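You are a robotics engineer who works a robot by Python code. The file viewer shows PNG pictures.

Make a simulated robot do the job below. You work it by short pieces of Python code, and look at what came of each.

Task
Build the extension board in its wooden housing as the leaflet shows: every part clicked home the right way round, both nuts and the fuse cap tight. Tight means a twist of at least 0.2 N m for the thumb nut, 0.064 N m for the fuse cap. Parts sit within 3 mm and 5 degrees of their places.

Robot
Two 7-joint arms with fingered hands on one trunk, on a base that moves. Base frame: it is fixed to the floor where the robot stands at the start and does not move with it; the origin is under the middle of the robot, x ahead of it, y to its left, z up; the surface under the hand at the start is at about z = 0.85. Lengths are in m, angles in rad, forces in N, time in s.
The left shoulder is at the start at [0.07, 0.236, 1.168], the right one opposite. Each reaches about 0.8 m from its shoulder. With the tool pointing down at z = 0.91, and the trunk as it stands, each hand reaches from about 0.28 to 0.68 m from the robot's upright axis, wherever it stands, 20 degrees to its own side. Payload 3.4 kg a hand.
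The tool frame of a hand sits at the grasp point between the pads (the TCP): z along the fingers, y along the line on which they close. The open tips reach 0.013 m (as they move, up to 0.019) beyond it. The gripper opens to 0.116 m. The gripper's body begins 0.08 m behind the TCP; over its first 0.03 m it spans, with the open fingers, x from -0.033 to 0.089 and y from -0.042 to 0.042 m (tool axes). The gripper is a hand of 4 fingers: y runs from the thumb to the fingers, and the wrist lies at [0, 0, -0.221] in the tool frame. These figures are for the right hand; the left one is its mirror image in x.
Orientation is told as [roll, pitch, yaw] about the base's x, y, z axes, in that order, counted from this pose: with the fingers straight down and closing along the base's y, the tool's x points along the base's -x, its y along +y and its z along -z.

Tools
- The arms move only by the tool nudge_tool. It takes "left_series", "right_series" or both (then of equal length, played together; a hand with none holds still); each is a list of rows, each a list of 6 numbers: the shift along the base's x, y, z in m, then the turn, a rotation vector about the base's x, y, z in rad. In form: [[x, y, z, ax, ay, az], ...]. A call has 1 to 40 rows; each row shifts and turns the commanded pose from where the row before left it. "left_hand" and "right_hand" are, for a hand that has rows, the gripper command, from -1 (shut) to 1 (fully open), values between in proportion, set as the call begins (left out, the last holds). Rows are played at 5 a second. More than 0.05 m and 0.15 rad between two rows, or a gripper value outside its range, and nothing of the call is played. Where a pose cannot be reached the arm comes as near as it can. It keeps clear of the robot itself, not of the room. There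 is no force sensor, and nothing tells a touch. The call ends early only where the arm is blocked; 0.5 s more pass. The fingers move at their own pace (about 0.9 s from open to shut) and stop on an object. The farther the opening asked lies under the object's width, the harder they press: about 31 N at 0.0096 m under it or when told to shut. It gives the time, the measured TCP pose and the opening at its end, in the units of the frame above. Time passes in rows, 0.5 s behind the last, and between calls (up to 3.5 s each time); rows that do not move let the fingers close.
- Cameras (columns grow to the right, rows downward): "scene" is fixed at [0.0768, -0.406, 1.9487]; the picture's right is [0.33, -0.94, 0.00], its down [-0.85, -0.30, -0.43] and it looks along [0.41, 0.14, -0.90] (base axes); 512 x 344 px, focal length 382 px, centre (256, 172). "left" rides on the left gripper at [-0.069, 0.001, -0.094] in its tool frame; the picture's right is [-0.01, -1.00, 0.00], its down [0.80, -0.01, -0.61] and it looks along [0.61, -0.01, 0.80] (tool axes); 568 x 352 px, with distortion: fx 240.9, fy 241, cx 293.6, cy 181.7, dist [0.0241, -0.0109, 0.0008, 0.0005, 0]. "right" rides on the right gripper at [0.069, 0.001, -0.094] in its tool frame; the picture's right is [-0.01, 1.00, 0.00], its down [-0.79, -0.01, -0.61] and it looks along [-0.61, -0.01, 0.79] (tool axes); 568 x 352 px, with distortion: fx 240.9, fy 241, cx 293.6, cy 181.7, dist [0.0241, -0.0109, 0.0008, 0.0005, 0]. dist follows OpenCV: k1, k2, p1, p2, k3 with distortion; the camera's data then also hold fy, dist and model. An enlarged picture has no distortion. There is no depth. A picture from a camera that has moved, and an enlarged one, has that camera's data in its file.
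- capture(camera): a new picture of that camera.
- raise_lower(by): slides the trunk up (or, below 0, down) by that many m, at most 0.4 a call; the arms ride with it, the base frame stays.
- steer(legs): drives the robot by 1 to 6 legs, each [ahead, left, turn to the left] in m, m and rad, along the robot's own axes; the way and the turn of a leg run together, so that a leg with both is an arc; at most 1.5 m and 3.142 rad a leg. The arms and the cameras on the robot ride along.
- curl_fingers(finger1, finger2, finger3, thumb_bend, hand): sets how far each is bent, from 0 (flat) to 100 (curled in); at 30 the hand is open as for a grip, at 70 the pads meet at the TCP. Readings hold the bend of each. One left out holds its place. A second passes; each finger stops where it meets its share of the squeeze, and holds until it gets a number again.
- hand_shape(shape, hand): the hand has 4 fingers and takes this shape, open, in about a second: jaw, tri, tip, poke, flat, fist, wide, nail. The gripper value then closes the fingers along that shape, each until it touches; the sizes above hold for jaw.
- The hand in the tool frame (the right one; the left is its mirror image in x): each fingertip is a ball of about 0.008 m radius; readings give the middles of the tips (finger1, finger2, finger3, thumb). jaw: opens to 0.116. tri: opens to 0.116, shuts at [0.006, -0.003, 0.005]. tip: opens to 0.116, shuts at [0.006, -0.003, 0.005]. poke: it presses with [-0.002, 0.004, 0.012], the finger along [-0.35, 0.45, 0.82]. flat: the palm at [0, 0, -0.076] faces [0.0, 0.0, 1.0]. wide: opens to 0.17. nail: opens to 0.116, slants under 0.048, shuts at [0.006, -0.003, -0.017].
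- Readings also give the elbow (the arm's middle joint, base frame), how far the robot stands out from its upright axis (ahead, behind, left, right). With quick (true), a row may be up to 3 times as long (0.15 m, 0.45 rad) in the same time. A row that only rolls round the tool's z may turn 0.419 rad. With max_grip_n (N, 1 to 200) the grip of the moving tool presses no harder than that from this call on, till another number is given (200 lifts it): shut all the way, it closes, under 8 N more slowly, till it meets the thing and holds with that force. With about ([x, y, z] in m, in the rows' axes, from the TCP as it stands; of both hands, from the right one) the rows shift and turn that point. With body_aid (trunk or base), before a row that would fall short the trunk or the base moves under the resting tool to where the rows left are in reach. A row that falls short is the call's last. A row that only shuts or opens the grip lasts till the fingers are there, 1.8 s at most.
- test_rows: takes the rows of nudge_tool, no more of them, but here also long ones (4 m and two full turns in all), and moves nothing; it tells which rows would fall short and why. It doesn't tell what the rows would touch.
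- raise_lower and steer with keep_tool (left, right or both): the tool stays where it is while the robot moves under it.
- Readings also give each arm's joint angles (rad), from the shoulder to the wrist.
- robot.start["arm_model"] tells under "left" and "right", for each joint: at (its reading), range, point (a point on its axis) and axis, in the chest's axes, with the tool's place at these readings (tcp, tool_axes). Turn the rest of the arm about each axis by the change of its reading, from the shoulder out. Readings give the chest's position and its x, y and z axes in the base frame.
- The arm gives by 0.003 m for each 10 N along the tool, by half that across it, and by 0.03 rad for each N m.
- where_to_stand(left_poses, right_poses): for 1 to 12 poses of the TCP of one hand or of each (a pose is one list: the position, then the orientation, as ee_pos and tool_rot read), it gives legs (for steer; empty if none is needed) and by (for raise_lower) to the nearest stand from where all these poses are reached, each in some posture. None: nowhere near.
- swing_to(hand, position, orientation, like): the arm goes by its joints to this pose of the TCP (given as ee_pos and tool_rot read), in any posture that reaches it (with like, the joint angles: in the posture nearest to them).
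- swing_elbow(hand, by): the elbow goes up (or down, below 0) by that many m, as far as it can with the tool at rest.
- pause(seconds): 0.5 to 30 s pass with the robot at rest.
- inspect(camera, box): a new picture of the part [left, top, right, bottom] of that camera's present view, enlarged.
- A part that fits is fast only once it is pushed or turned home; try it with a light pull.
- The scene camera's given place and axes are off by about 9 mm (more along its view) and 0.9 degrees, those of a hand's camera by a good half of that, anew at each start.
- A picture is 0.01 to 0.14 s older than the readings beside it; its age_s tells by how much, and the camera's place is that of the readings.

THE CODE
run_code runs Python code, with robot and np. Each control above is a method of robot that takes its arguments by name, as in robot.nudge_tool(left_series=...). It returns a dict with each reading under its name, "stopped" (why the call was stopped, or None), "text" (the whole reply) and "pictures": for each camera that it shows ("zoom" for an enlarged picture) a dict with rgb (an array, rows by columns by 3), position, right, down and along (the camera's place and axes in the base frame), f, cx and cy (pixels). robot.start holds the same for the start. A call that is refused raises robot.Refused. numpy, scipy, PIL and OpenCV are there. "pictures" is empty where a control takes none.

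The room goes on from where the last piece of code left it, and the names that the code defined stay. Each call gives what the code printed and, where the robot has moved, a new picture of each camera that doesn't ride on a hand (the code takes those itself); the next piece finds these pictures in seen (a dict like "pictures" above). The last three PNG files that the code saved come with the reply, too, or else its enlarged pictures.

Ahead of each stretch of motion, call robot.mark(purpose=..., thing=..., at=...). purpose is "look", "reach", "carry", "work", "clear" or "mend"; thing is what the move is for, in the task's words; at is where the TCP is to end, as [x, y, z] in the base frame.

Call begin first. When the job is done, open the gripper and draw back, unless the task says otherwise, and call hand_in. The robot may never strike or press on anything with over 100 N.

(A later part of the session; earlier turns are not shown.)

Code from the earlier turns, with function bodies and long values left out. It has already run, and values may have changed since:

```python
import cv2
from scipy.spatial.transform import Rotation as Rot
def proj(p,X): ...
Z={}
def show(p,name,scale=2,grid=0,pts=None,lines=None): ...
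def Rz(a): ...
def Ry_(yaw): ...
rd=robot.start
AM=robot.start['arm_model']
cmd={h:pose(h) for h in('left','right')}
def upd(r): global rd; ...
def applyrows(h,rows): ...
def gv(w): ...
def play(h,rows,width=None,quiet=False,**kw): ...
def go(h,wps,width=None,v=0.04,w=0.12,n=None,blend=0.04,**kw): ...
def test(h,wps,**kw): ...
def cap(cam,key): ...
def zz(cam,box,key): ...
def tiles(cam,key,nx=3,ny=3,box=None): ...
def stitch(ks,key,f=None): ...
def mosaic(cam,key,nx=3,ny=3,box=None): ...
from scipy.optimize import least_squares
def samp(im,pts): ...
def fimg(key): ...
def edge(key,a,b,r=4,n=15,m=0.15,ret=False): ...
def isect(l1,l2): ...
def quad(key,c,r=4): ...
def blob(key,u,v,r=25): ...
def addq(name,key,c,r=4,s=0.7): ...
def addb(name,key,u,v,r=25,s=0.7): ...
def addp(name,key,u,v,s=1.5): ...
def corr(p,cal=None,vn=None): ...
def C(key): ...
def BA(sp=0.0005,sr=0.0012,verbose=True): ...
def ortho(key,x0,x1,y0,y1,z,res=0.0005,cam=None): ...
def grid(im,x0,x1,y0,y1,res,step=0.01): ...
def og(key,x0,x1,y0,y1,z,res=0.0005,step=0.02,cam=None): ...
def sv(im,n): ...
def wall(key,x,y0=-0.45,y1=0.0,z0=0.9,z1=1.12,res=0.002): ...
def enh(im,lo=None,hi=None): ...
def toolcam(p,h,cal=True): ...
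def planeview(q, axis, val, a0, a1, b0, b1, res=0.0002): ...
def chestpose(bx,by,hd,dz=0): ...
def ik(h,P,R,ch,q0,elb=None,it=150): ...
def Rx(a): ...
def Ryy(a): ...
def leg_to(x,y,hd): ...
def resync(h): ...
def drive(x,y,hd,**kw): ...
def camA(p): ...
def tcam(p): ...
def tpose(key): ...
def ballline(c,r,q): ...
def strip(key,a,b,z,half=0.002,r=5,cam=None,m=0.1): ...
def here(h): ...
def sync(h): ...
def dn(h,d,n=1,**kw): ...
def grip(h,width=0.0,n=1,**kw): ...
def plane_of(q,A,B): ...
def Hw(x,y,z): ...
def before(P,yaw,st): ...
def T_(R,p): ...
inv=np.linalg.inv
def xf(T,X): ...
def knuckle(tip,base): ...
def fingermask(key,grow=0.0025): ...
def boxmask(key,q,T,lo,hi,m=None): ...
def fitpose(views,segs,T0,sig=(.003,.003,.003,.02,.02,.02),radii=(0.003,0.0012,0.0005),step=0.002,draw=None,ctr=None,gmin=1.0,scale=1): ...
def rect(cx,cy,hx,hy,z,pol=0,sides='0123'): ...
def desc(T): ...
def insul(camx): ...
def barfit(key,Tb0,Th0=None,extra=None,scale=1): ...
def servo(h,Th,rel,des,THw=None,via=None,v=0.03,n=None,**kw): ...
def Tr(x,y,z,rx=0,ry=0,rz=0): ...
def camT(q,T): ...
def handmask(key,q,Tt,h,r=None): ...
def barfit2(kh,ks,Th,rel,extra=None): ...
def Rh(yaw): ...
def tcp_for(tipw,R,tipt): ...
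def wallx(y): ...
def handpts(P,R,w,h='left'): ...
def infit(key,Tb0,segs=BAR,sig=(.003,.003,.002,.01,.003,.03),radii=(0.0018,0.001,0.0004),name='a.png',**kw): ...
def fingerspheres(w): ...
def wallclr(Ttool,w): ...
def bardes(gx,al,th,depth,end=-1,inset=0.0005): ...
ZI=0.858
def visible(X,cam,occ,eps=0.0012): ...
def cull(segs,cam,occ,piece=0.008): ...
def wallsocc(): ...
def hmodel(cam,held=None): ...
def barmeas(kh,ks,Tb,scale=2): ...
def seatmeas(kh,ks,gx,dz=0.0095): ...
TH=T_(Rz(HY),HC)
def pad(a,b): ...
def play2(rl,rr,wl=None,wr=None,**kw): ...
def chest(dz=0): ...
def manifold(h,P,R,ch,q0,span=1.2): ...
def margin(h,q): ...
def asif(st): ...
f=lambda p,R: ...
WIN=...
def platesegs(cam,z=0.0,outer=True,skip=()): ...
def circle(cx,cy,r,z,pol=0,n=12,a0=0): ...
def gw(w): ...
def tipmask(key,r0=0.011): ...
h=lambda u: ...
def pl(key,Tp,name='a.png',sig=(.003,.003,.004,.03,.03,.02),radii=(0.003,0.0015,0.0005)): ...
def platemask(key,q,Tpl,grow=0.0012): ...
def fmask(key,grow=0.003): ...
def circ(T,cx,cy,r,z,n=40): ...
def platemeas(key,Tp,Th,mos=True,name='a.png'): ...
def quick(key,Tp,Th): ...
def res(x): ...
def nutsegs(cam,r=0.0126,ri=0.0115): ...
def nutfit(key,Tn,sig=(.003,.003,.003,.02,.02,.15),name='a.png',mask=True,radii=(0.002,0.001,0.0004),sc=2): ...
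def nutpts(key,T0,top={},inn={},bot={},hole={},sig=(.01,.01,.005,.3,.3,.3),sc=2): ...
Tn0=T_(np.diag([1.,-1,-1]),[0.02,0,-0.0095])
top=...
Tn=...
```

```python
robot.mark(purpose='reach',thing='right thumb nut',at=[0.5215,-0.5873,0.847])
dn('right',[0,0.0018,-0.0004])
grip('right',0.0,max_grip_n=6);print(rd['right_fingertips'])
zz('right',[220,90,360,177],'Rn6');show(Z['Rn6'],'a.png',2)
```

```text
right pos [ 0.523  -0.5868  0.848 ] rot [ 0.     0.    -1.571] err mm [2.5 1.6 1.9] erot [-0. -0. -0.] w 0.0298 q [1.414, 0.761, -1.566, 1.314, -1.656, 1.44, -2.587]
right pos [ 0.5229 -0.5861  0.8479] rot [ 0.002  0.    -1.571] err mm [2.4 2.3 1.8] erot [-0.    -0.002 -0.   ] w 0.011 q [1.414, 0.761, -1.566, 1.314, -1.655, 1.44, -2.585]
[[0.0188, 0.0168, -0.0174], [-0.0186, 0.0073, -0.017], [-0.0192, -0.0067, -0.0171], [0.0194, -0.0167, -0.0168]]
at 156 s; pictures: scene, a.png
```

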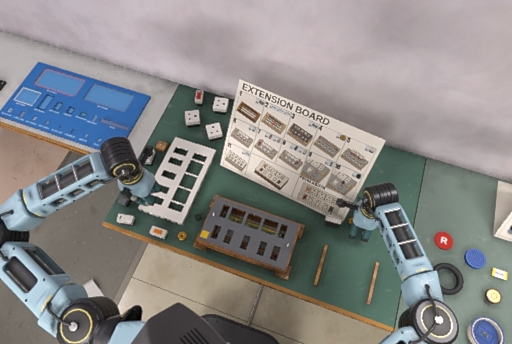

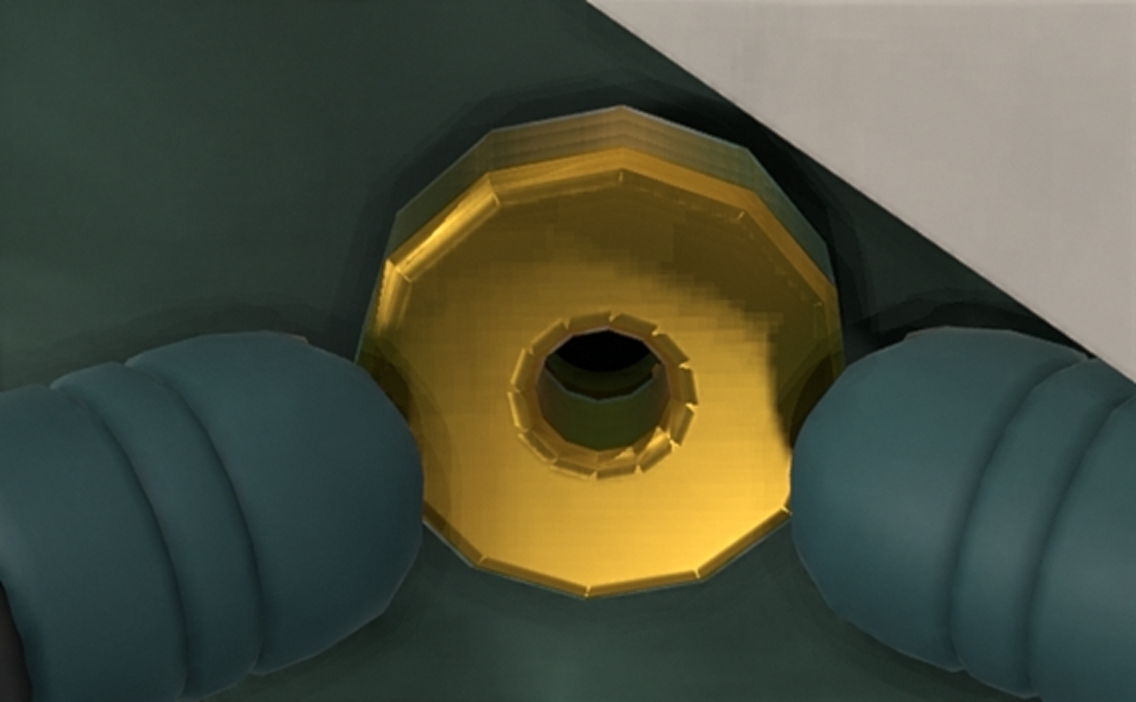

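```python
robot.mark(purpose='carry',thing='right thumb nut',at=[0.381,-0.4236,0.902])
play('right',[[0,0,0.004,0,0,0],[0,0,0.006,0,0,0],[0,0,0.006,0,0,0]]);print(rd['right_fingertips'])
zz('right',[220,90,360,177],'Rn7');show(Z['Rn7'],'a.png',2)
```

```text
right pos [ 0.522  -0.5869  0.8631] rot [ 0.002  0.    -1.571] err mm [1.5 1.5 1. ] erot [-0.    -0.002 -0.   ] w 0.0087 q [1.436, 0.77, -1.555, 1.328, -1.646, 1.47, -2.581]
[[0.0189, 0.0141, -0.0181], [-0.0191, 0.0055, -0.0176], [-0.0186, -0.0062, -0.0181], [0.0188, -0.0135, -0.0177]]
at 158 s; pictures: scene, a.png
```

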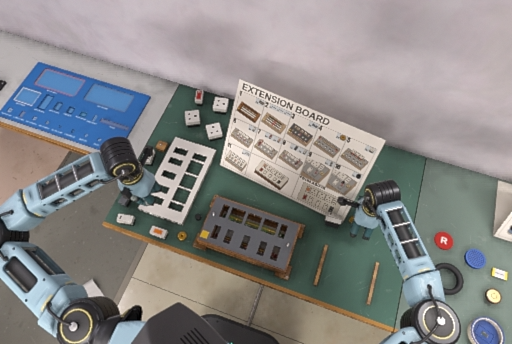

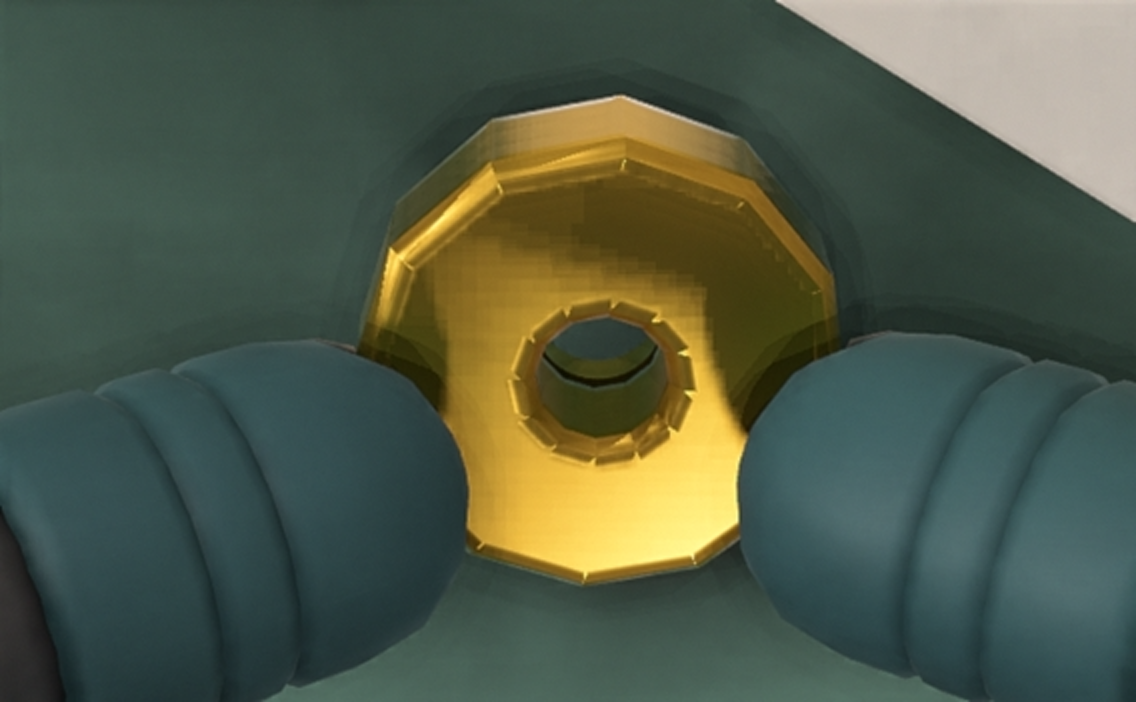

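```python
Tn=nutpts('Rn7',Tn,top={0:(625,137),1:(753,181),2:(832,280),5:(698,566),6:(584,585),7:(474,549),10:(389,247),11:(491,160)},inn={0:(623,170),5:(693,556),6:(585,571),7:(484,540),10:(413,269),11:(501,192)},bot={0:(621,96),1:(743,137),11:(493,118),10:(397,203)})
STR=Hw(0,-0.115,0.9055);STL=Hw(0.014,0.115,0.9055)
q0=np.array(rd['right_joint angles'])
for yd in range(-40,-400,-40):
    R=Ry_(np.radians(yd));P=STR+[0,0,0.0]-R@Tn[:3,3]
    q0,e,pts=ik('right',P,R,chest(),q0);print(yd,np.round(q0,2),round(e,4),np.round(pts[3],2))
print(AM['right']['range'])
```

```text
res 0.62 nut top [19.78 -0.52 -7.62] axis [-0.01   0.021 -1.   ]
-40 [ 1.49  0.65 -1.56  1.88 -1.64  1.55 -2.78] 0.0 [ 0.27 -0.69  1.13]
-80 [ 1.48  0.69 -1.55  1.94 -1.65  1.56 -2.07] 0.0001 [ 0.26 -0.7   1.12]
-120 [ 1.46  0.7  -1.54  1.99 -1.66  1.57 -1.33] 0.0001 [ 0.26 -0.71  1.12]
-160 [ 1.45  0.67 -1.52  2.01 -1.67  1.58 -0.59] 0.0001 [ 0.26 -0.7   1.12]
-200 [ 1.44  0.63 -1.51  1.99 -1.68  1.59  0.14] 0.0001 [ 0.27 -0.69  1.12]
-240 [ 1.43  0.58 -1.51  1.94 -1.68  1.6   0.83] 0.0 [ 0.28 -0.68  1.11]
-280 [ 1.44  0.55 -1.51  1.88 -1.68  1.6   1.49] 0.0 [ 0.28 -0.67  1.11]
-320 [ 1.43  0.56 -1.49  1.84 -1.69  1.6   2.14] 0.0 [ 0.28 -0.67  1.11]
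-360 [ 1.42  0.59 -1.48  1.84 -1.69  1.61  2.81] 0.0 [ 0.27 -0.68  1.11]
[[-1.15192, 2.96706], [-0.40143, 2.56563], [-2.56563, 2.56563], [0.03491, 2.51327], [-2.86234, 2.86234], [-2.00713, 2.00713], [-3.00197, 3.00197]]
at 158 s; pictures: none, as the robot has not moved
```

```python
upd(robot.pause(seconds=1.0))
zz('right',[220,90,360,177],'Rn8')
a=Z['Rn7']['rgb'].astype(float);b=Z['Rn8']['rgb'].astype(float);sv(cv2.resize(np.clip(128+2*(b-a),0,255).astype(np.uint8),None,fx=2,fy=2),'a.png')
def shift(k0,k1,box):
    g=lambda k:cv2.cvtColor(Z[k]['rgb'],cv2.COLOR_RGB2GRAY).astype(np.float32)[box[1]:box[3],box[0]:box[2]]
    w=np.eye(2,3,dtype=np.float32);cc,w=cv2.findTransformECC(g(k0),g(k1),w,cv2.MOTION_TRANSLATION);return cc,w[:,2]
print(shift('Rn7','Rn8',[245,140,355,300]),rd['right_fingertips'])
```

```text
(0.9990356075677975, array([-0.6102, -0.14  ], dtype=float32)) [[0.0189, 0.0141, -0.0181], [-0.0191, 0.0055, -0.0176], [-0.0186, -0.0062, -0.0181], [0.0188, -0.0135, -0.0177]]
at 159 s; pictures: scene, a.png
```

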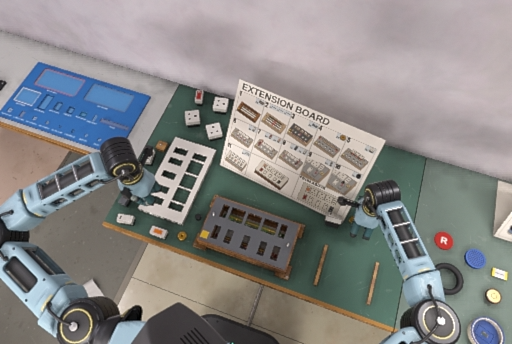

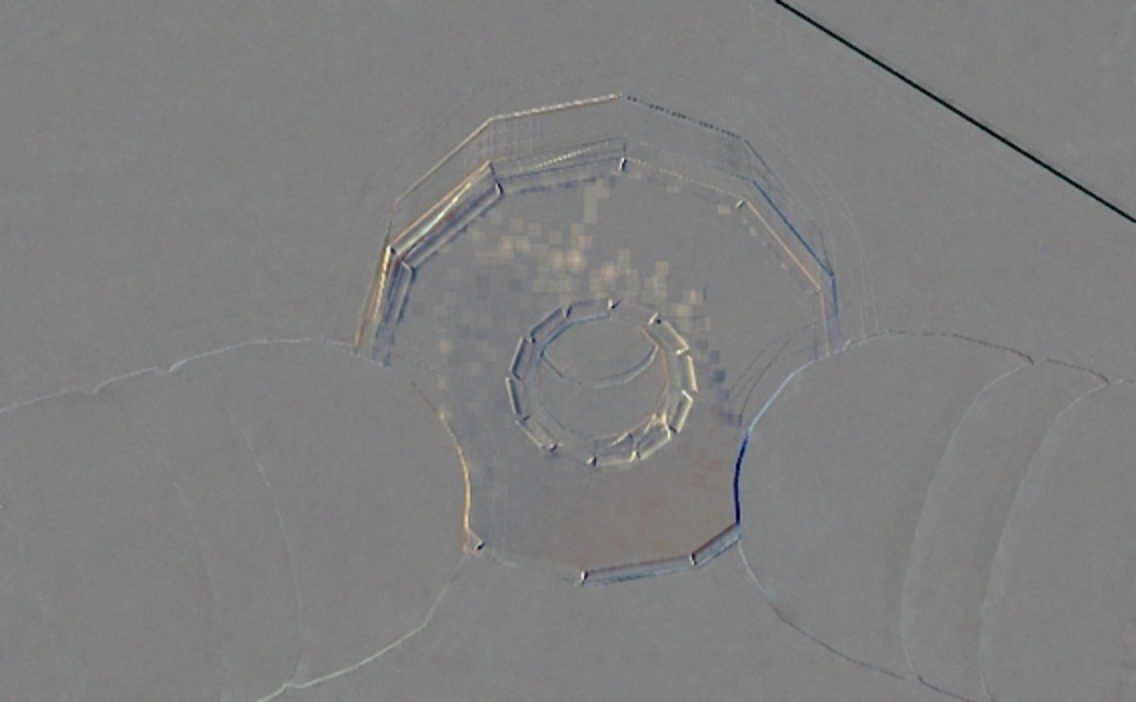

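```python
R=Ry_(np.radians(-46));P=STR+[0,0,0.008+0.005]-R@Tn[:3,3]
p0,R0=cmd['right']
wps=[(p0+[-0.005,-0.004,0.03],R0),(np.array([0.46,-0.58,0.925]),Ry_(np.radians(-82))),(P+[0.005,-0.04,0.014],R),(P+[0,0,0.008],R),(P-[0.001,0,0.001],R)]
go('right',wps,v=0.025,blend=0.025)
mosaic('right','mR70',2,2);show(Z['mR70'],'a.png',1)
zz('right',[220,90,360,177],'Rn9');show(Z['Rn9'],'b.png',2)
```

```text
right pos [ 0.3967 -0.416   0.9103] rot [-0.002 -0.002 -0.802] err mm [2.6 2.2 0.4] erot [-0.003  0.     0.001] w 0.0085 q [1.539, 0.644, -1.56, 1.888, -1.599, 1.573, -2.669]
at 162 s; pictures: scene, a.png, b.png
```

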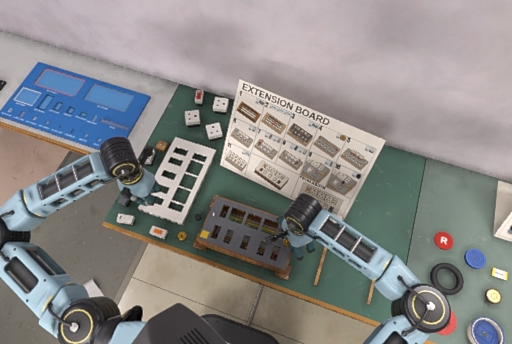

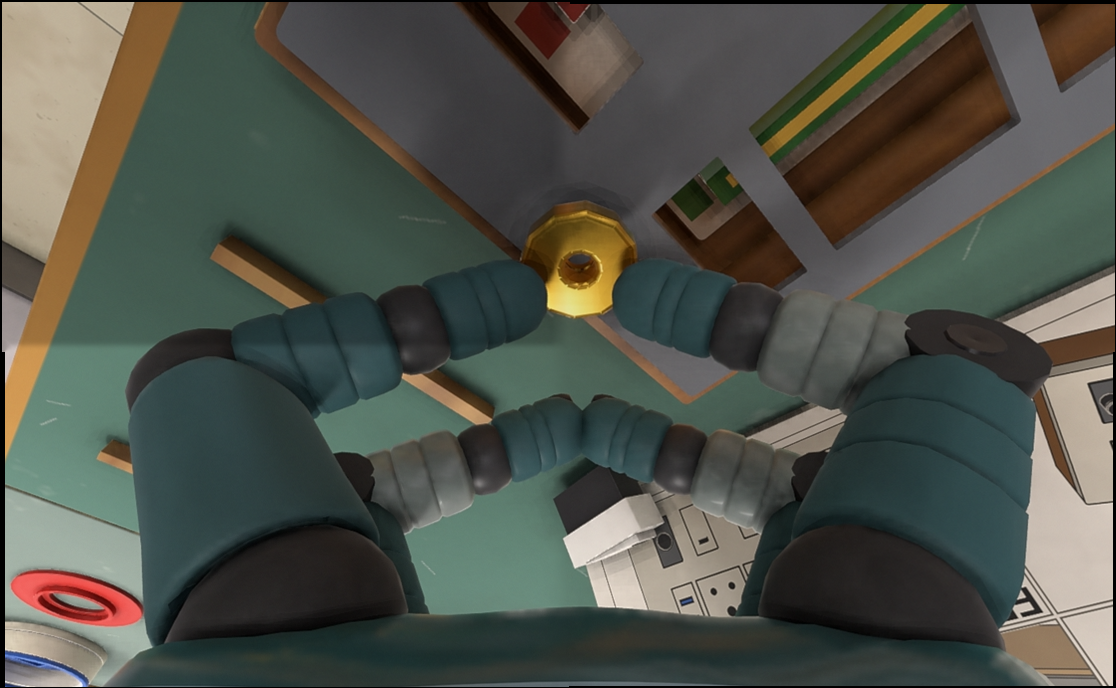

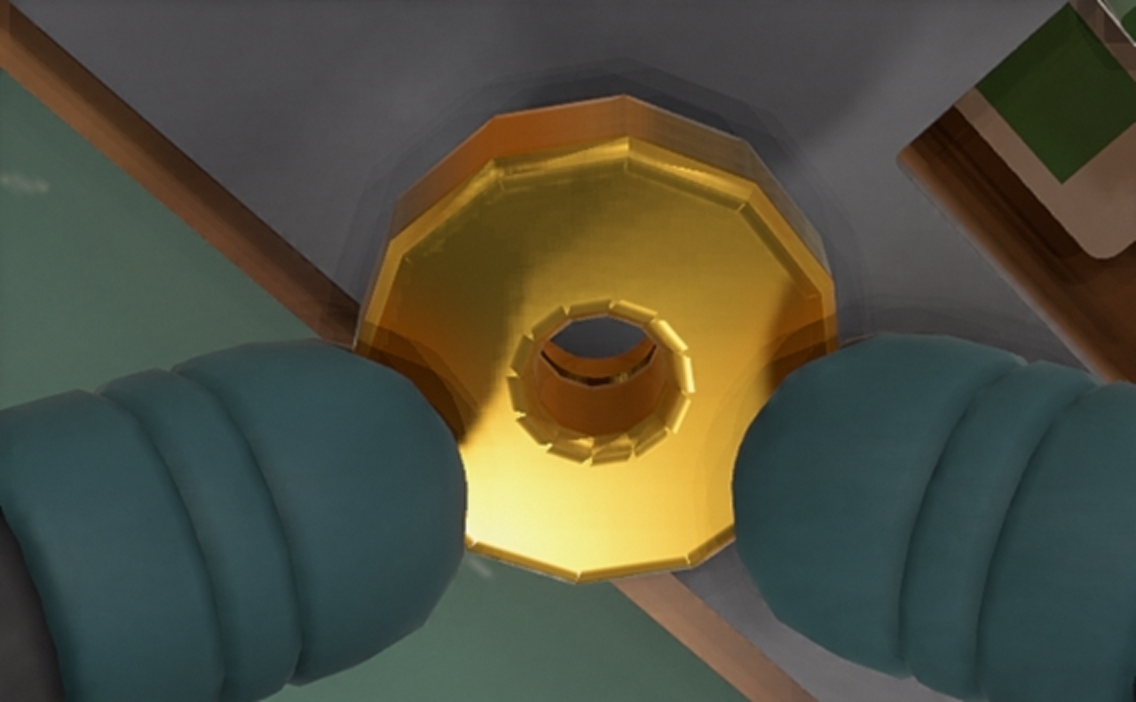

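```python
ZB=0.8965
TB=TH@Tr(0,0,ZB)
def nutmask(key,Tn):
    return boxmask(key,tcam(Z[key]),Tn,(-0.014,-0.014,-0.009),(0.014,0.014,0.001))
def boardfit(key,Tb0,mask=None,skip=(),name='a.png',sig=(.003,.003,.002,.006,.006,.01),radii=(0.003,0.0012,0.0004),extra=[],occ=[],scale=1,rim=False):
    q=tcam(Z[key]);m=fmask(key)
    if mask is not None: m=m|mask
    c=xf(inv(Tb0),q['position']);dr={};ctr=xf(inv(Tb0),np.zeros(3))*[1,1,0]
    segs=platesegs(c,skip=skip)+extra
    if occ: segs=cull(segs,c,occ)
    T=fitpose([(key,q,m)],segs,Tb0,sig=sig,radii=radii,draw=dr,ctr=ctr,scale=scale)
    if rim:
        sd=('0' if c[1]>-0.132 else '')+('1' if c[0]<0.072 else '')+('2' if c[1]<0.132 else '')+('3' if c[0]>-0.072 else '')
        T2=fitpose([(key,q,m)],rect(0,0,0.072,0.132,-0.003,0,sd),T,sig=(.001,.001,.0001,.0005,.0005,.002),radii=(0.0012,0.0005),draw=dr,ctr=ctr,scale=scale)
        print('  rim in plate',desc(inv(T)@T2))
    sv(dr[key],name);return T
Pt,Rt=tpose('Rn9');Tb=boardfit('mR70',inv(T_(Rt,Pt))@TB,nutmask('mR70',Tn),rim=True)
Tn=nutpts('Rn9',Tn,top={0:(629,136),1:(757,184),2:(834,286),5:(694,567),6:(579,584),7:(469,547),10:(389,243),11:(494,158)},inn={0:(627,170),1:(739,211),5:(688,556),6:(581,571),7:(479,539),11:(503,189)},bot={0:(625,95),1:(747,140),11:(496,115),10:(397,199)})
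rel=inv(Tb)@Tn;print('nut top',np.round(rel[:3,3]*1000,2),'bottom',np.round(xf(rel,np.array([0,0,-0.008]))*1000,2),'axis',rel[:3,2]);print(desc(T_(Rt,Pt)@Tb))
```

```text
fit n=130 med=0.047mm inl=0.88 dx=[ -1.5  -1.7   0.7  12.8 -15.5   4.8]
  fit n=70 med=0.026mm inl=1.00 dx=[-1.1 -0.8 -0.  -0.1  0.   3.4]
  rim in plate [-1.5  -0.82 -0.02] rv [-0.1  0.   3.4]
res 0.65 nut top [19.92 -0.58 -7.86] axis [-0.015  0.014 -1.   ]
nut top [   3.89 -112.92   21.76] bottom [   3.59 -113.05   13.77] axis [0.0374 0.0173 0.9992]
[ 381.08 -291.17  898.61] rv [ 12.7 -15.7 -14.7]
at 162 s; pictures: a.png
```

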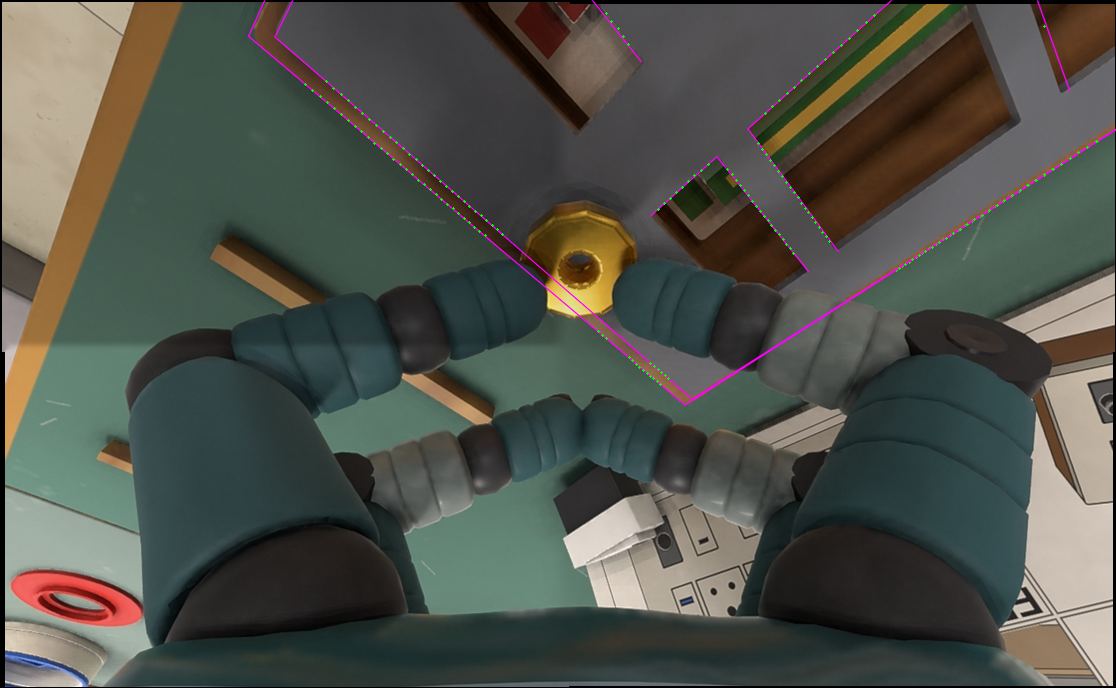

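```python
def bsegs(c,skip=(),bars=True,occ=[]):
    sd=('0' if c[1]>-0.132 else '')+('1' if c[0]<0.072 else '')+('2' if c[1]<0.132 else '')+('3' if c[0]>-0.072 else '')
    s=platesegs(c,skip=skip,outer=False)+rect(0,0,0.072,0.132,-0.003,0,sd)
    if bars:
        b=[]
        for gx in(-0.032,0,0.032): b+=rect(gx,0,0.002,0.08,ZI+0.0092-ZB,1,'13')
        for a_,b_,pol in b:
            P=np.linspace(a_,b_,41);ok=np.ones(41,bool)
            for z in(0,-0.003):
                X=P+(c-P)*((z-P[:,2])/(c[2]-P[:,2]))[:,None];inw=np.zeros(41,bool)
                for k in'sb':
                    for i,(cx,cy,hx,hy) in enumerate(WIN[k]):
                        if k+str(i) not in skip: inw|=(abs(X[:,0]-cx)<hx-0.002)&(abs(X[:,1]-cy)<hy-0.002)
                ok&=inw
            s+=[(P[i],P[i+1],pol) for i in range(40) if ok[i] and ok[i+1]]
    return cull(s,c,occ) if occ else s
def boardfit(key,Tb0,mask=None,skip=(),name='a.png',sig=(.003,.003,.002,.004,.004,.01),radii=(0.003,0.0012,0.0004),extra=[],occ=[],scale=1,plate=False):
    q=tcam(Z[key]);m=fmask(key)
    if mask is not None: m=m|mask
    c=xf(inv(Tb0),q['position']);dr={};ctr=xf(inv(Tb0),np.zeros(3))*[1,1,0]
    T=fitpose([(key,q,m)],bsegs(c,skip,occ=occ)+extra,Tb0,sig=sig,radii=radii,draw=dr,ctr=ctr,scale=scale)
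    if plate:
        T2=fitpose([(key,q,m)],platesegs(c,skip=skip),T,sig=(.001,.001,.0001,.0005,.0005,.002),radii=(0.0006,0.0003),draw=dr,ctr=ctr,scale=scale);print('  plate',desc(inv(T)@T2))
    sv(dr[key],name);return T
Tb=boardfit('mR70',inv(T_(Rt,Pt))@TB,nutmask('mR70',Tn),plate=True)
rel=inv(Tb)@Tn;print('nut top',np.round(rel[:3,3]*1000,2),'bottom',np.round(xf(rel,np.array([0,0,-0.008]))*1000,2),'axis',rel[:3,2]);print(desc(T_(Rt,Pt)@Tb))
```

```text
fit n=209 med=0.079mm inl=0.87 dx=[-1.4 -1.6  0.5 -6.7 -9.3 -2.2]
  fit n=140 med=0.059mm inl=0.96 dx=[ 0.2 -0.1  0.1  0.1  0.4  4.6]
  plate [-0.4  -0.19  0.11] rv [0.1 0.4 4.6]
nut top [   3.56 -113.57   22.18] bottom [   3.31 -113.56   14.19] axis [ 0.0311 -0.002   0.9995]
[ 382.09 -290.92  896.02] rv [ -6.8  -9.3 -21.7]
at 162 s; pictures: a.png
```

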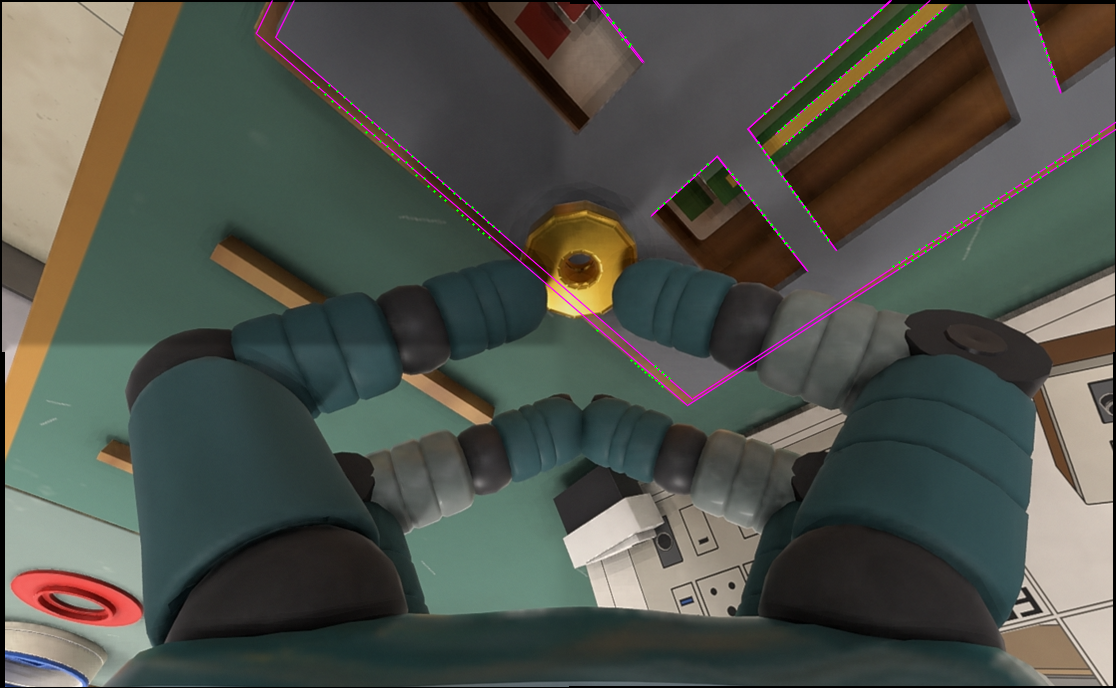

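```python
def mv(h,d,rv=(0,0,0),pt=(0,0,0),n=1,**kw):
    """shift by d (world) and turn by rv (world) about the tool point pt"""
    p,R=cmd[h];c=R@np.array(pt,float);rows=[];dR=Rot.from_rotvec(np.array(rv,float)/n).as_matrix()
    for i in range(n):
        c2=dR@c;rows.append([float(x) for x in list(np.array(d)/n+c-c2)+list(np.array(rv)/n)]);c=c2
    return play(h,rows,**kw)
mv('right',[-0.0024,-0.0009,-0.003],[0,-0.022,0],Tn[:3,3],n=2)
def nutrel(key,Tn,st,h='right'):
    mosaic(h,key,2,1,[60,0,568,215]);Pt,Rt=tpose(key) if False else here(h)
    Tb=boardfit(key,inv(T_(Rt,Pt))@TB,nutmask(key,Tn),plate=True,radii=(0.0025,0.001,0.0004))
    rel=inv(Tb)@Tn;print('nut top',np.round(rel[:3,3]*1000,2),'bottom-stud',np.round((xf(rel,np.array([0,0,-0.008]))-st)*1000,2),'axis',rel[:3,2]);return Tb,rel
TB=T_(Rz(-0.019),[0.3822,-0.2909,0.8965])
Tb,rel=nutrel('mR71',Tn,np.array([-0.0002,-0.1153,0.009]))
zz('right',[220,90,360,177],'Rn10');show(Z['Rn10'],'b.png',2)
```

```text
right pos [ 0.3959 -0.4183  0.9081] rot [ 0.016 -0.008 -0.801] err mm [4.1 0.8 0.9] erot [0.005 0.005 0.002] w 0.0081 q [1.536, 0.661, -1.564, 1.92, -1.618, 1.557, -2.655]
  fit n=206 med=0.057mm inl=0.75 dx=[  1.    1.3   1.1 -13.1   0.4  -0.6]
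  fit n=138 med=0.062mm inl=0.91 dx=[-0.9  0.2 -0.2  0.3 -0.2 -6.5]
  plate [-0.07  0.31 -0.14] rv [ 0.3 -0.2 -6.5]
nut top [   0.33 -114.98   18.21] bottom-stud [0.51 0.45 1.21] axis [ 0.0028 -0.0168  0.9999]
at 163 s; pictures: scene, a.png, b.png
```

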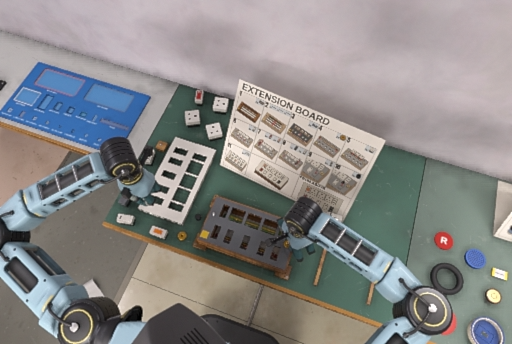

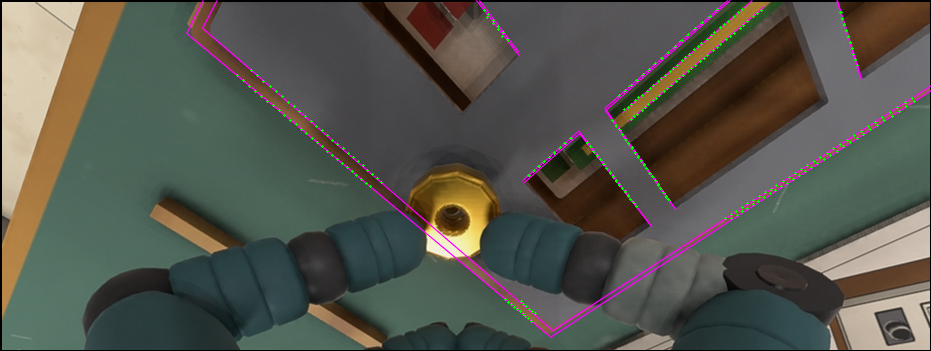

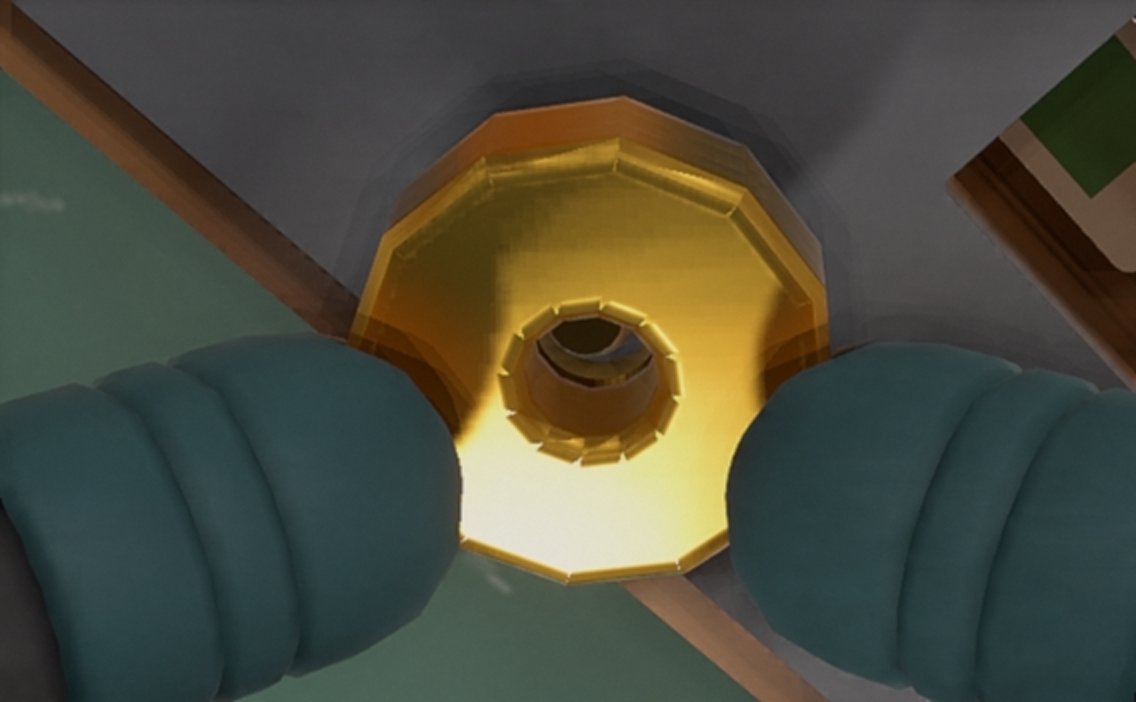

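```python
R=cmd['right'][1];d=R@np.array([-0.0005,-0.0005,0.0025])
mv('right',d,n=2);print(rd['right_fingertips'])
zz('right',[220,90,360,177],'Rn11');show(Z['Rn11'],'b.png',2)
zz('scene',[255,215,305,265],'t');show(Z['t'],'a.png',2)
```

```text
right pos [ 0.3939 -0.4205  0.9056] rot [ 0.016 -0.008 -0.801] err mm [ 2.  -0.7  0.9] erot [0.005 0.005 0.002] w 0.008 q [1.532, 0.668, -1.566, 1.927, -1.623, 1.553, -2.655]
[[0.0192, 0.0132, -0.0189], [-0.0191, 0.0055, -0.0176], [-0.0186, -0.0062, -0.0181], [0.0194, -0.0148, -0.0166]]
at 164 s; pictures: scene, b.png, a.png
```

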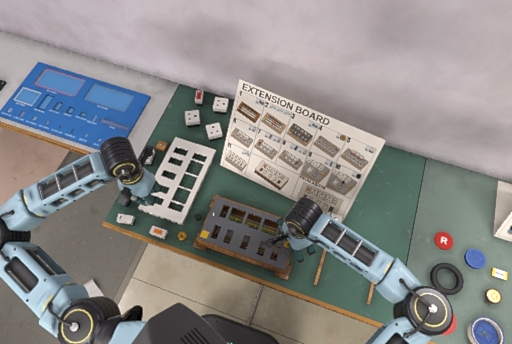

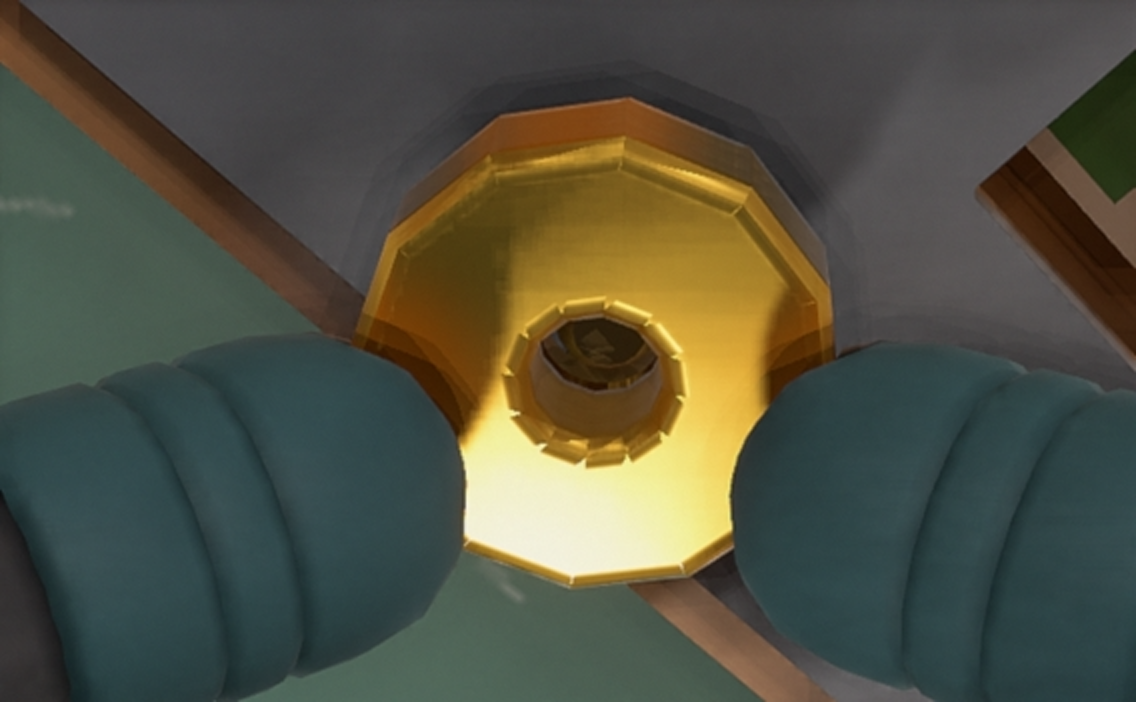

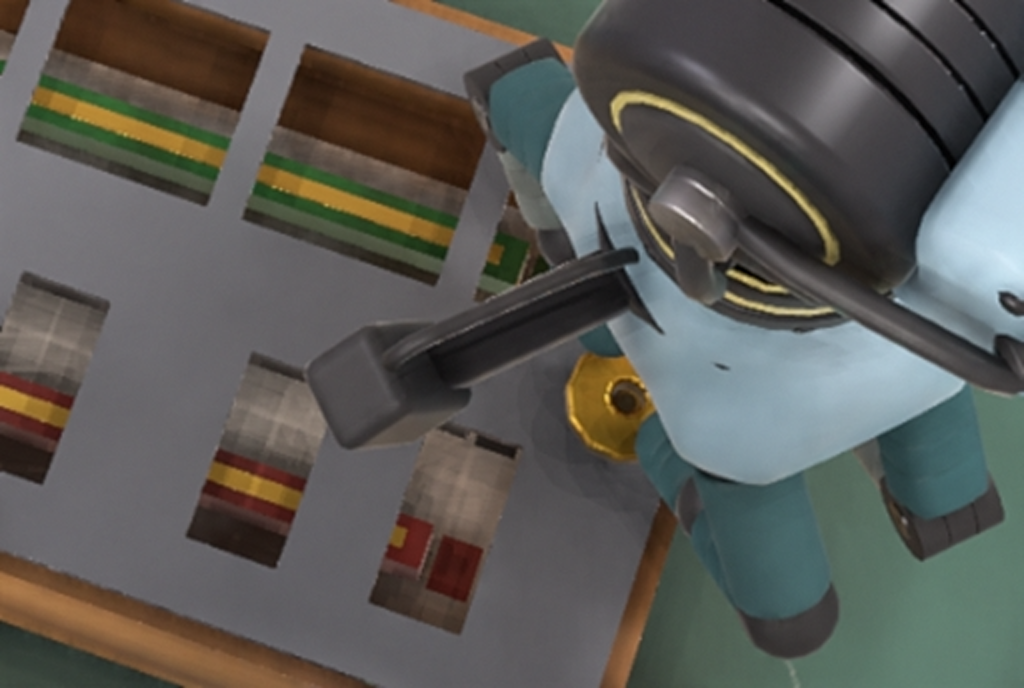

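```python
mv('right',[0,0,-0.004],n=2);print(rd['right_fingertips'])
zz('right',[220,90,360,177],'Rn12');show(Z['Rn12'],'b.png',2)
```

```text
right pos [ 0.3928 -0.4205  0.9021] rot [ 0.015 -0.018 -0.799] err mm [ 0.9 -0.7  1.4] erot [-0.003 -0.001  0.004] w 0.0068 q [1.525, 0.665, -1.576, 1.93, -1.641, 1.546, -2.649]
[[0.0193, 0.0101, -0.0201], [-0.0191, 0.0055, -0.0176], [-0.0186, -0.0062, -0.0181], [0.0192, -0.013, -0.0189]]
at 165 s; pictures: scene, b.png
```

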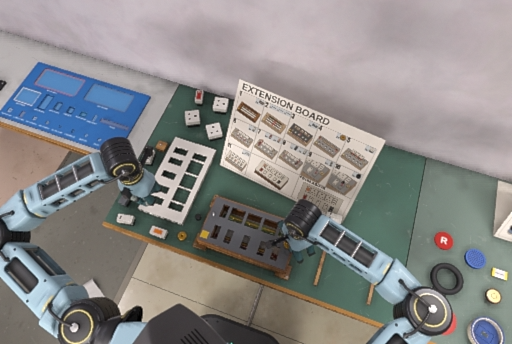

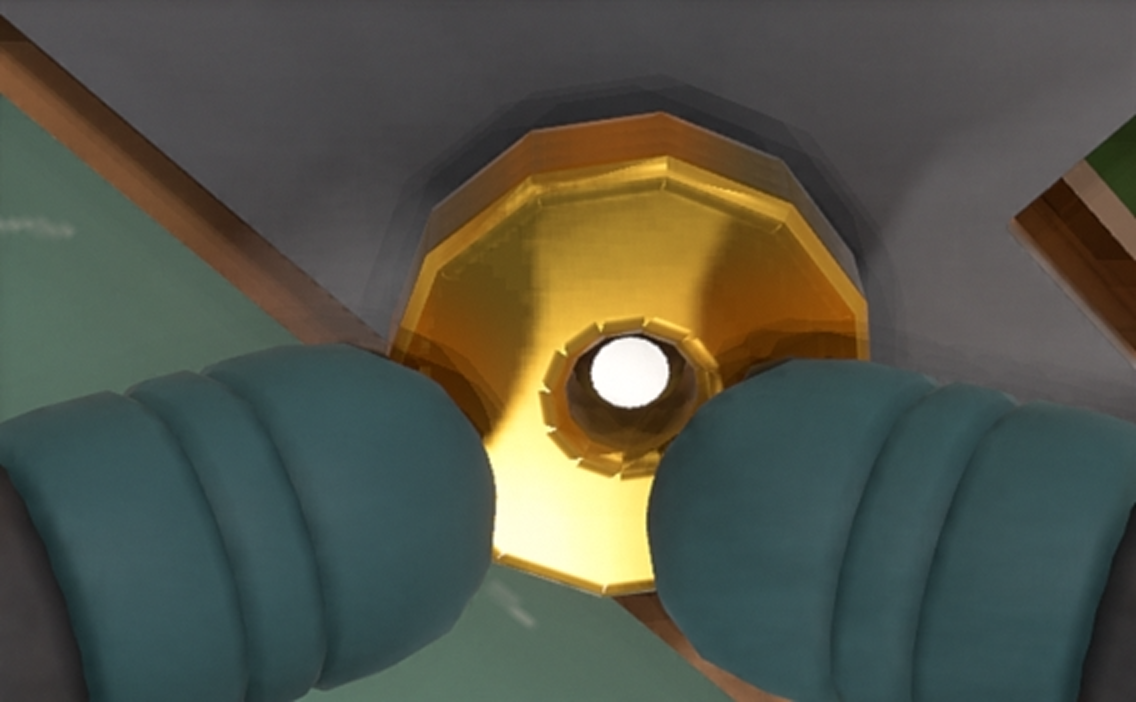

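```python
Tn=nutpts('Rn12',Tn,top={0:(668,155),1:(795,203),2:(866,305),6:(604,598),7:(495,560),10:(425,257),11:(529,176)},inn={0:(665,188),1:(778,231),6:(605,585),7:(503,552),11:(537,207)},bot={0:(662,112),1:(782,158),11:(532,131),10:(433,211)})
Tb,rel=nutrel('mR72',Tn,np.array([-0.0002,-0.1153,0.009]))
```

```text
res 0.63 nut top [19.29  1.   -8.52] axis [-0.023  0.011 -1.   ]
  fit n=192 med=0.066mm inl=0.73 dx=[  0.9   1.3   1.9 -12.5  -0.2  -0.7]
  fit n=131 med=0.066mm inl=0.92 dx=[-0.8  0.2 -0.2  0.2 -0.  -6. ]
  plate [-0.04  0.3  -0.17] rv [ 0.2 -0.  -6. ]
nut top [   0.4  -116.09   11.45] bottom-stud [ 0.58 -0.64 -5.55] axis [ 0.0026 -0.0195  0.9998]
at 167 s; pictures: a.png
```

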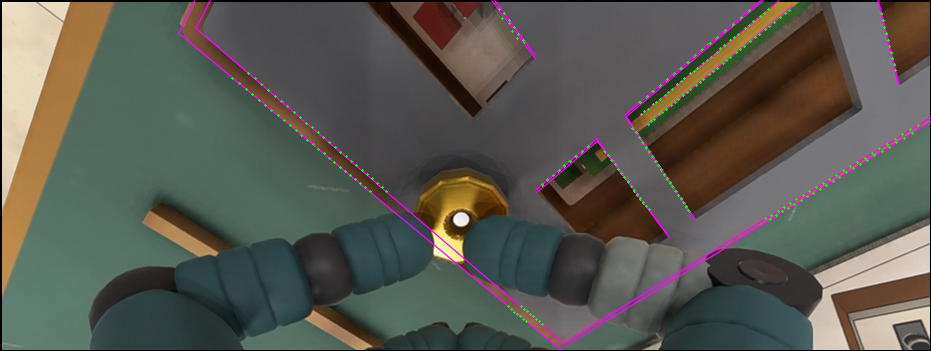

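```python
robot.mark(purpose='reach',thing='right thumb nut',at=[0.393,-0.42,0.899])
grip('right',0.033)
zz('right',[220,90,360,177],'Rn13');show(Z['Rn13'],'b.png',2)
TILT=0.0894
def Rn(yaw,h='right'): return Ry_(yaw)@Ryy(-TILT if h=='right' else TILT)
print(Rn(0).T@[0,0,1])
```

```text
right pos [ 0.3944 -0.4189  0.9008] rot [ 0.013 -0.016 -0.799] err mm [2.5 0.9 0.1] erot [-0.002  0.002  0.004] w 0.0331 q [1.524, 0.661, -1.576, 1.925, -1.639, 1.546, -2.649]
[-0.0893  0.     -0.996 ]
at 168 s; pictures: scene, b.png
```

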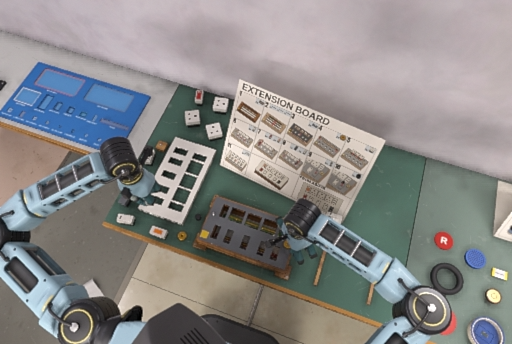

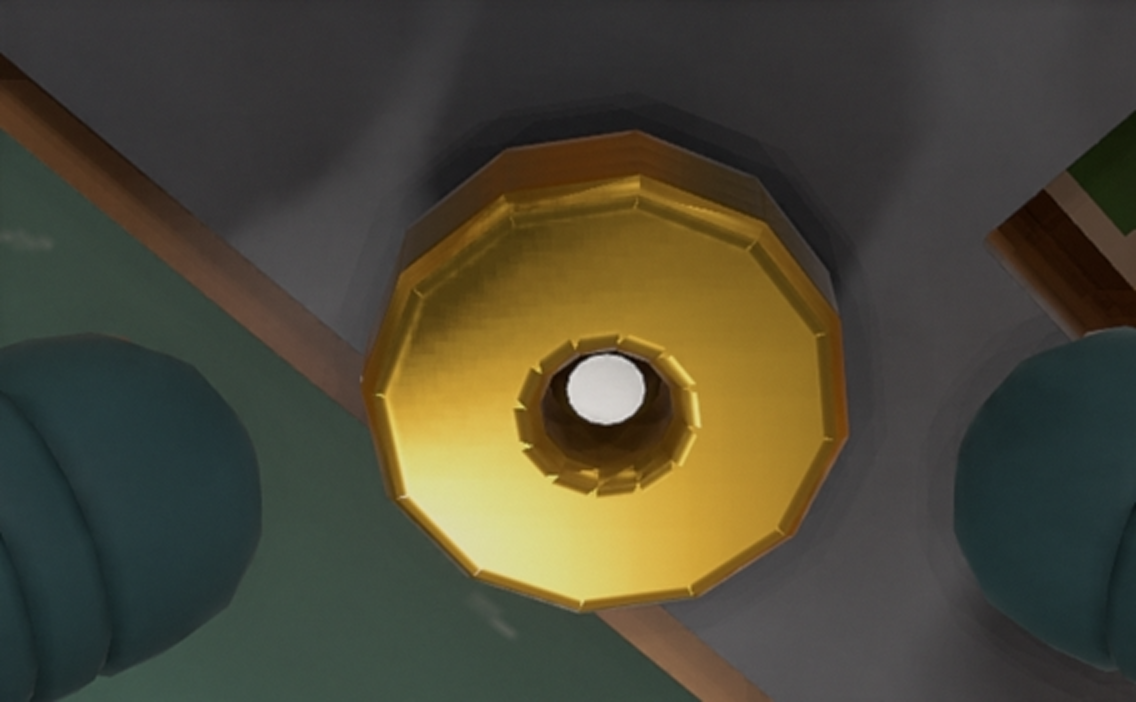

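```python
def nutmodel(c,r=0.0127,zt=-0.0008,zb=-0.0067,rh=0.0033):
    V=lambda k,r,z:(r*np.cos(k*np.pi/6),r*np.sin(k*np.pi/6),z);s=[]
    for k in range(12):
        n=np.array([np.cos((k+.5)*np.pi/6),np.sin((k+.5)*np.pi/6)]);f=(c[:2]-n*r)@n
        if f<0: s.append((V(k,r,zt),V(k+1,r,zt),0))
        elif f>0.01: s.append((V(k,r,zb),V(k+1,r,zb),0))
        if rh and c[:2]@n>0.02: s.append((V(k,rh,zt),V(k+1,rh,zt),0))
    return s
def search(key,T0,segs,mask,rng=(0.003,0.003,0.002),st=0.0004,yaws=np.radians(np.arange(-15,15,3.)),q=None,sig=1.5,step=0.002):
    q=q or tcam(Z[key]);im=cv2.GaussianBlur(Z[key]['rgb'].astype(np.float32),(0,0),sig);im=np.sqrt(im)
    gx=cv2.Sobel(im,cv2.CV_32F,1,0);gy=cv2.Sobel(im,cv2.CV_32F,0,1);H,W=im.shape[:2]
    X=[];D=[]
    for s in segs:
        a,b=np.array(s[0],float),np.array(s[1],float);L=np.linalg.norm(b-a);n=max(int(L/step),1)
        for t in(np.arange(n)+.5)/n: X.append(a+t*(b-a));D.append((b-a)/L)
    X=np.array(X);D=np.array(D);G=np.array(np.meshgrid(*[np.arange(-r,r+1e-9,st) for r in rng],indexing='ij')).reshape(3,-1).T;best=(-1,)
    for yw in yaws:
        T=T0@Tr(0,0,0,0,0,yw);Xw=xf(T,X);u=proj(q,Xw);t=proj(q,xf(T,X+D*1e-4))-u;t/=np.linalg.norm(t,axis=1,keepdims=True)
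        J=np.stack([(proj(q,Xw+T0[:3,i]*1e-4)-u)/1e-4 for i in range(3)],-1)
        U=np.round(u[None]+np.einsum('nij,gj->gni',J,G)).astype(int);ok=(U[...,0]>=0)&(U[...,0]<W)&(U[...,1]>=0)&(U[...,1]<H);ux=np.clip(U[...,0],0,W-1);uy=np.clip(U[...,1],0,H-1)
        if mask is not None: ok&=~mask[uy,ux]
        g=np.linalg.norm(gx[uy,ux]*-t[None,:,1,None]+gy[uy,ux]*t[None,:,0,None],axis=-1);g=np.minimum(g,4)**.5
        sc=(g*ok).sum(1)/(ok.sum(1)+3);i=sc.argmax()
        if sc[i]>best[0]: best=(sc[i],T0@Tr(*G[i],0,0,yw),G[i],yw)
    print('  search',round(float(best[0]),2),np.round(best[2]*1000,1),round(np.degrees(best[3])));return best[1]
def tipsmask(key,r=0.0092):
    p=Z[key];q=tcam(p);m=np.zeros(p['rgb'].shape[:2],np.uint8)
    for t in np.array(p['rd'][p['cam']+'_fingertips']):
        P=np.vstack([proj(q,np.array(ballline(t+s*np.array([0,np.sign(t[1])*0.79,-0.62]),r+s*0.1,q))) for s in(0,0.02)]);cv2.fillConvexPoly(m,cv2.convexHull(P.astype(np.int32)),1)
    return m>0
def nutauto(key,T0,name='b.png',rng=(0.003,0.003,0.002),tilt=0.004):
    q=tcam(Z[key]);m=tipsmask(key);T=search(key,T0,nutmodel(xf(inv(T0),q['position'])),m,rng);dr={}
    T=fitpose([(key,q,m)],nutmodel(xf(inv(T),q['position'])),T,sig=(.001,.001,.001,tilt,tilt,.05),radii=(0.0005,0.0003),step=0.0008,draw=dr,scale=2);sv(dr[key],name)
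    print('nut top',np.round(T[:3,3]*1000,2),'axis',np.round(T[:3,2],3),'spin',round(np.degrees(np.arctan2(-T[1,0],T[0,0])),1));return T
Tn=nutauto('Rn13',Tn)
```

```text
search 1.83 [-1.4  1.  -0.8] 0
  fit n=94 med=0.106mm inl=0.91 dx=[-0.5 -0.2 -1.2 -1.2 -1.2 -4.2]
nut top [17.54 -0.   -6.48] axis [-0.024  0.01  -1.   ] spin -7.3
at 168 s; pictures: b.png
```

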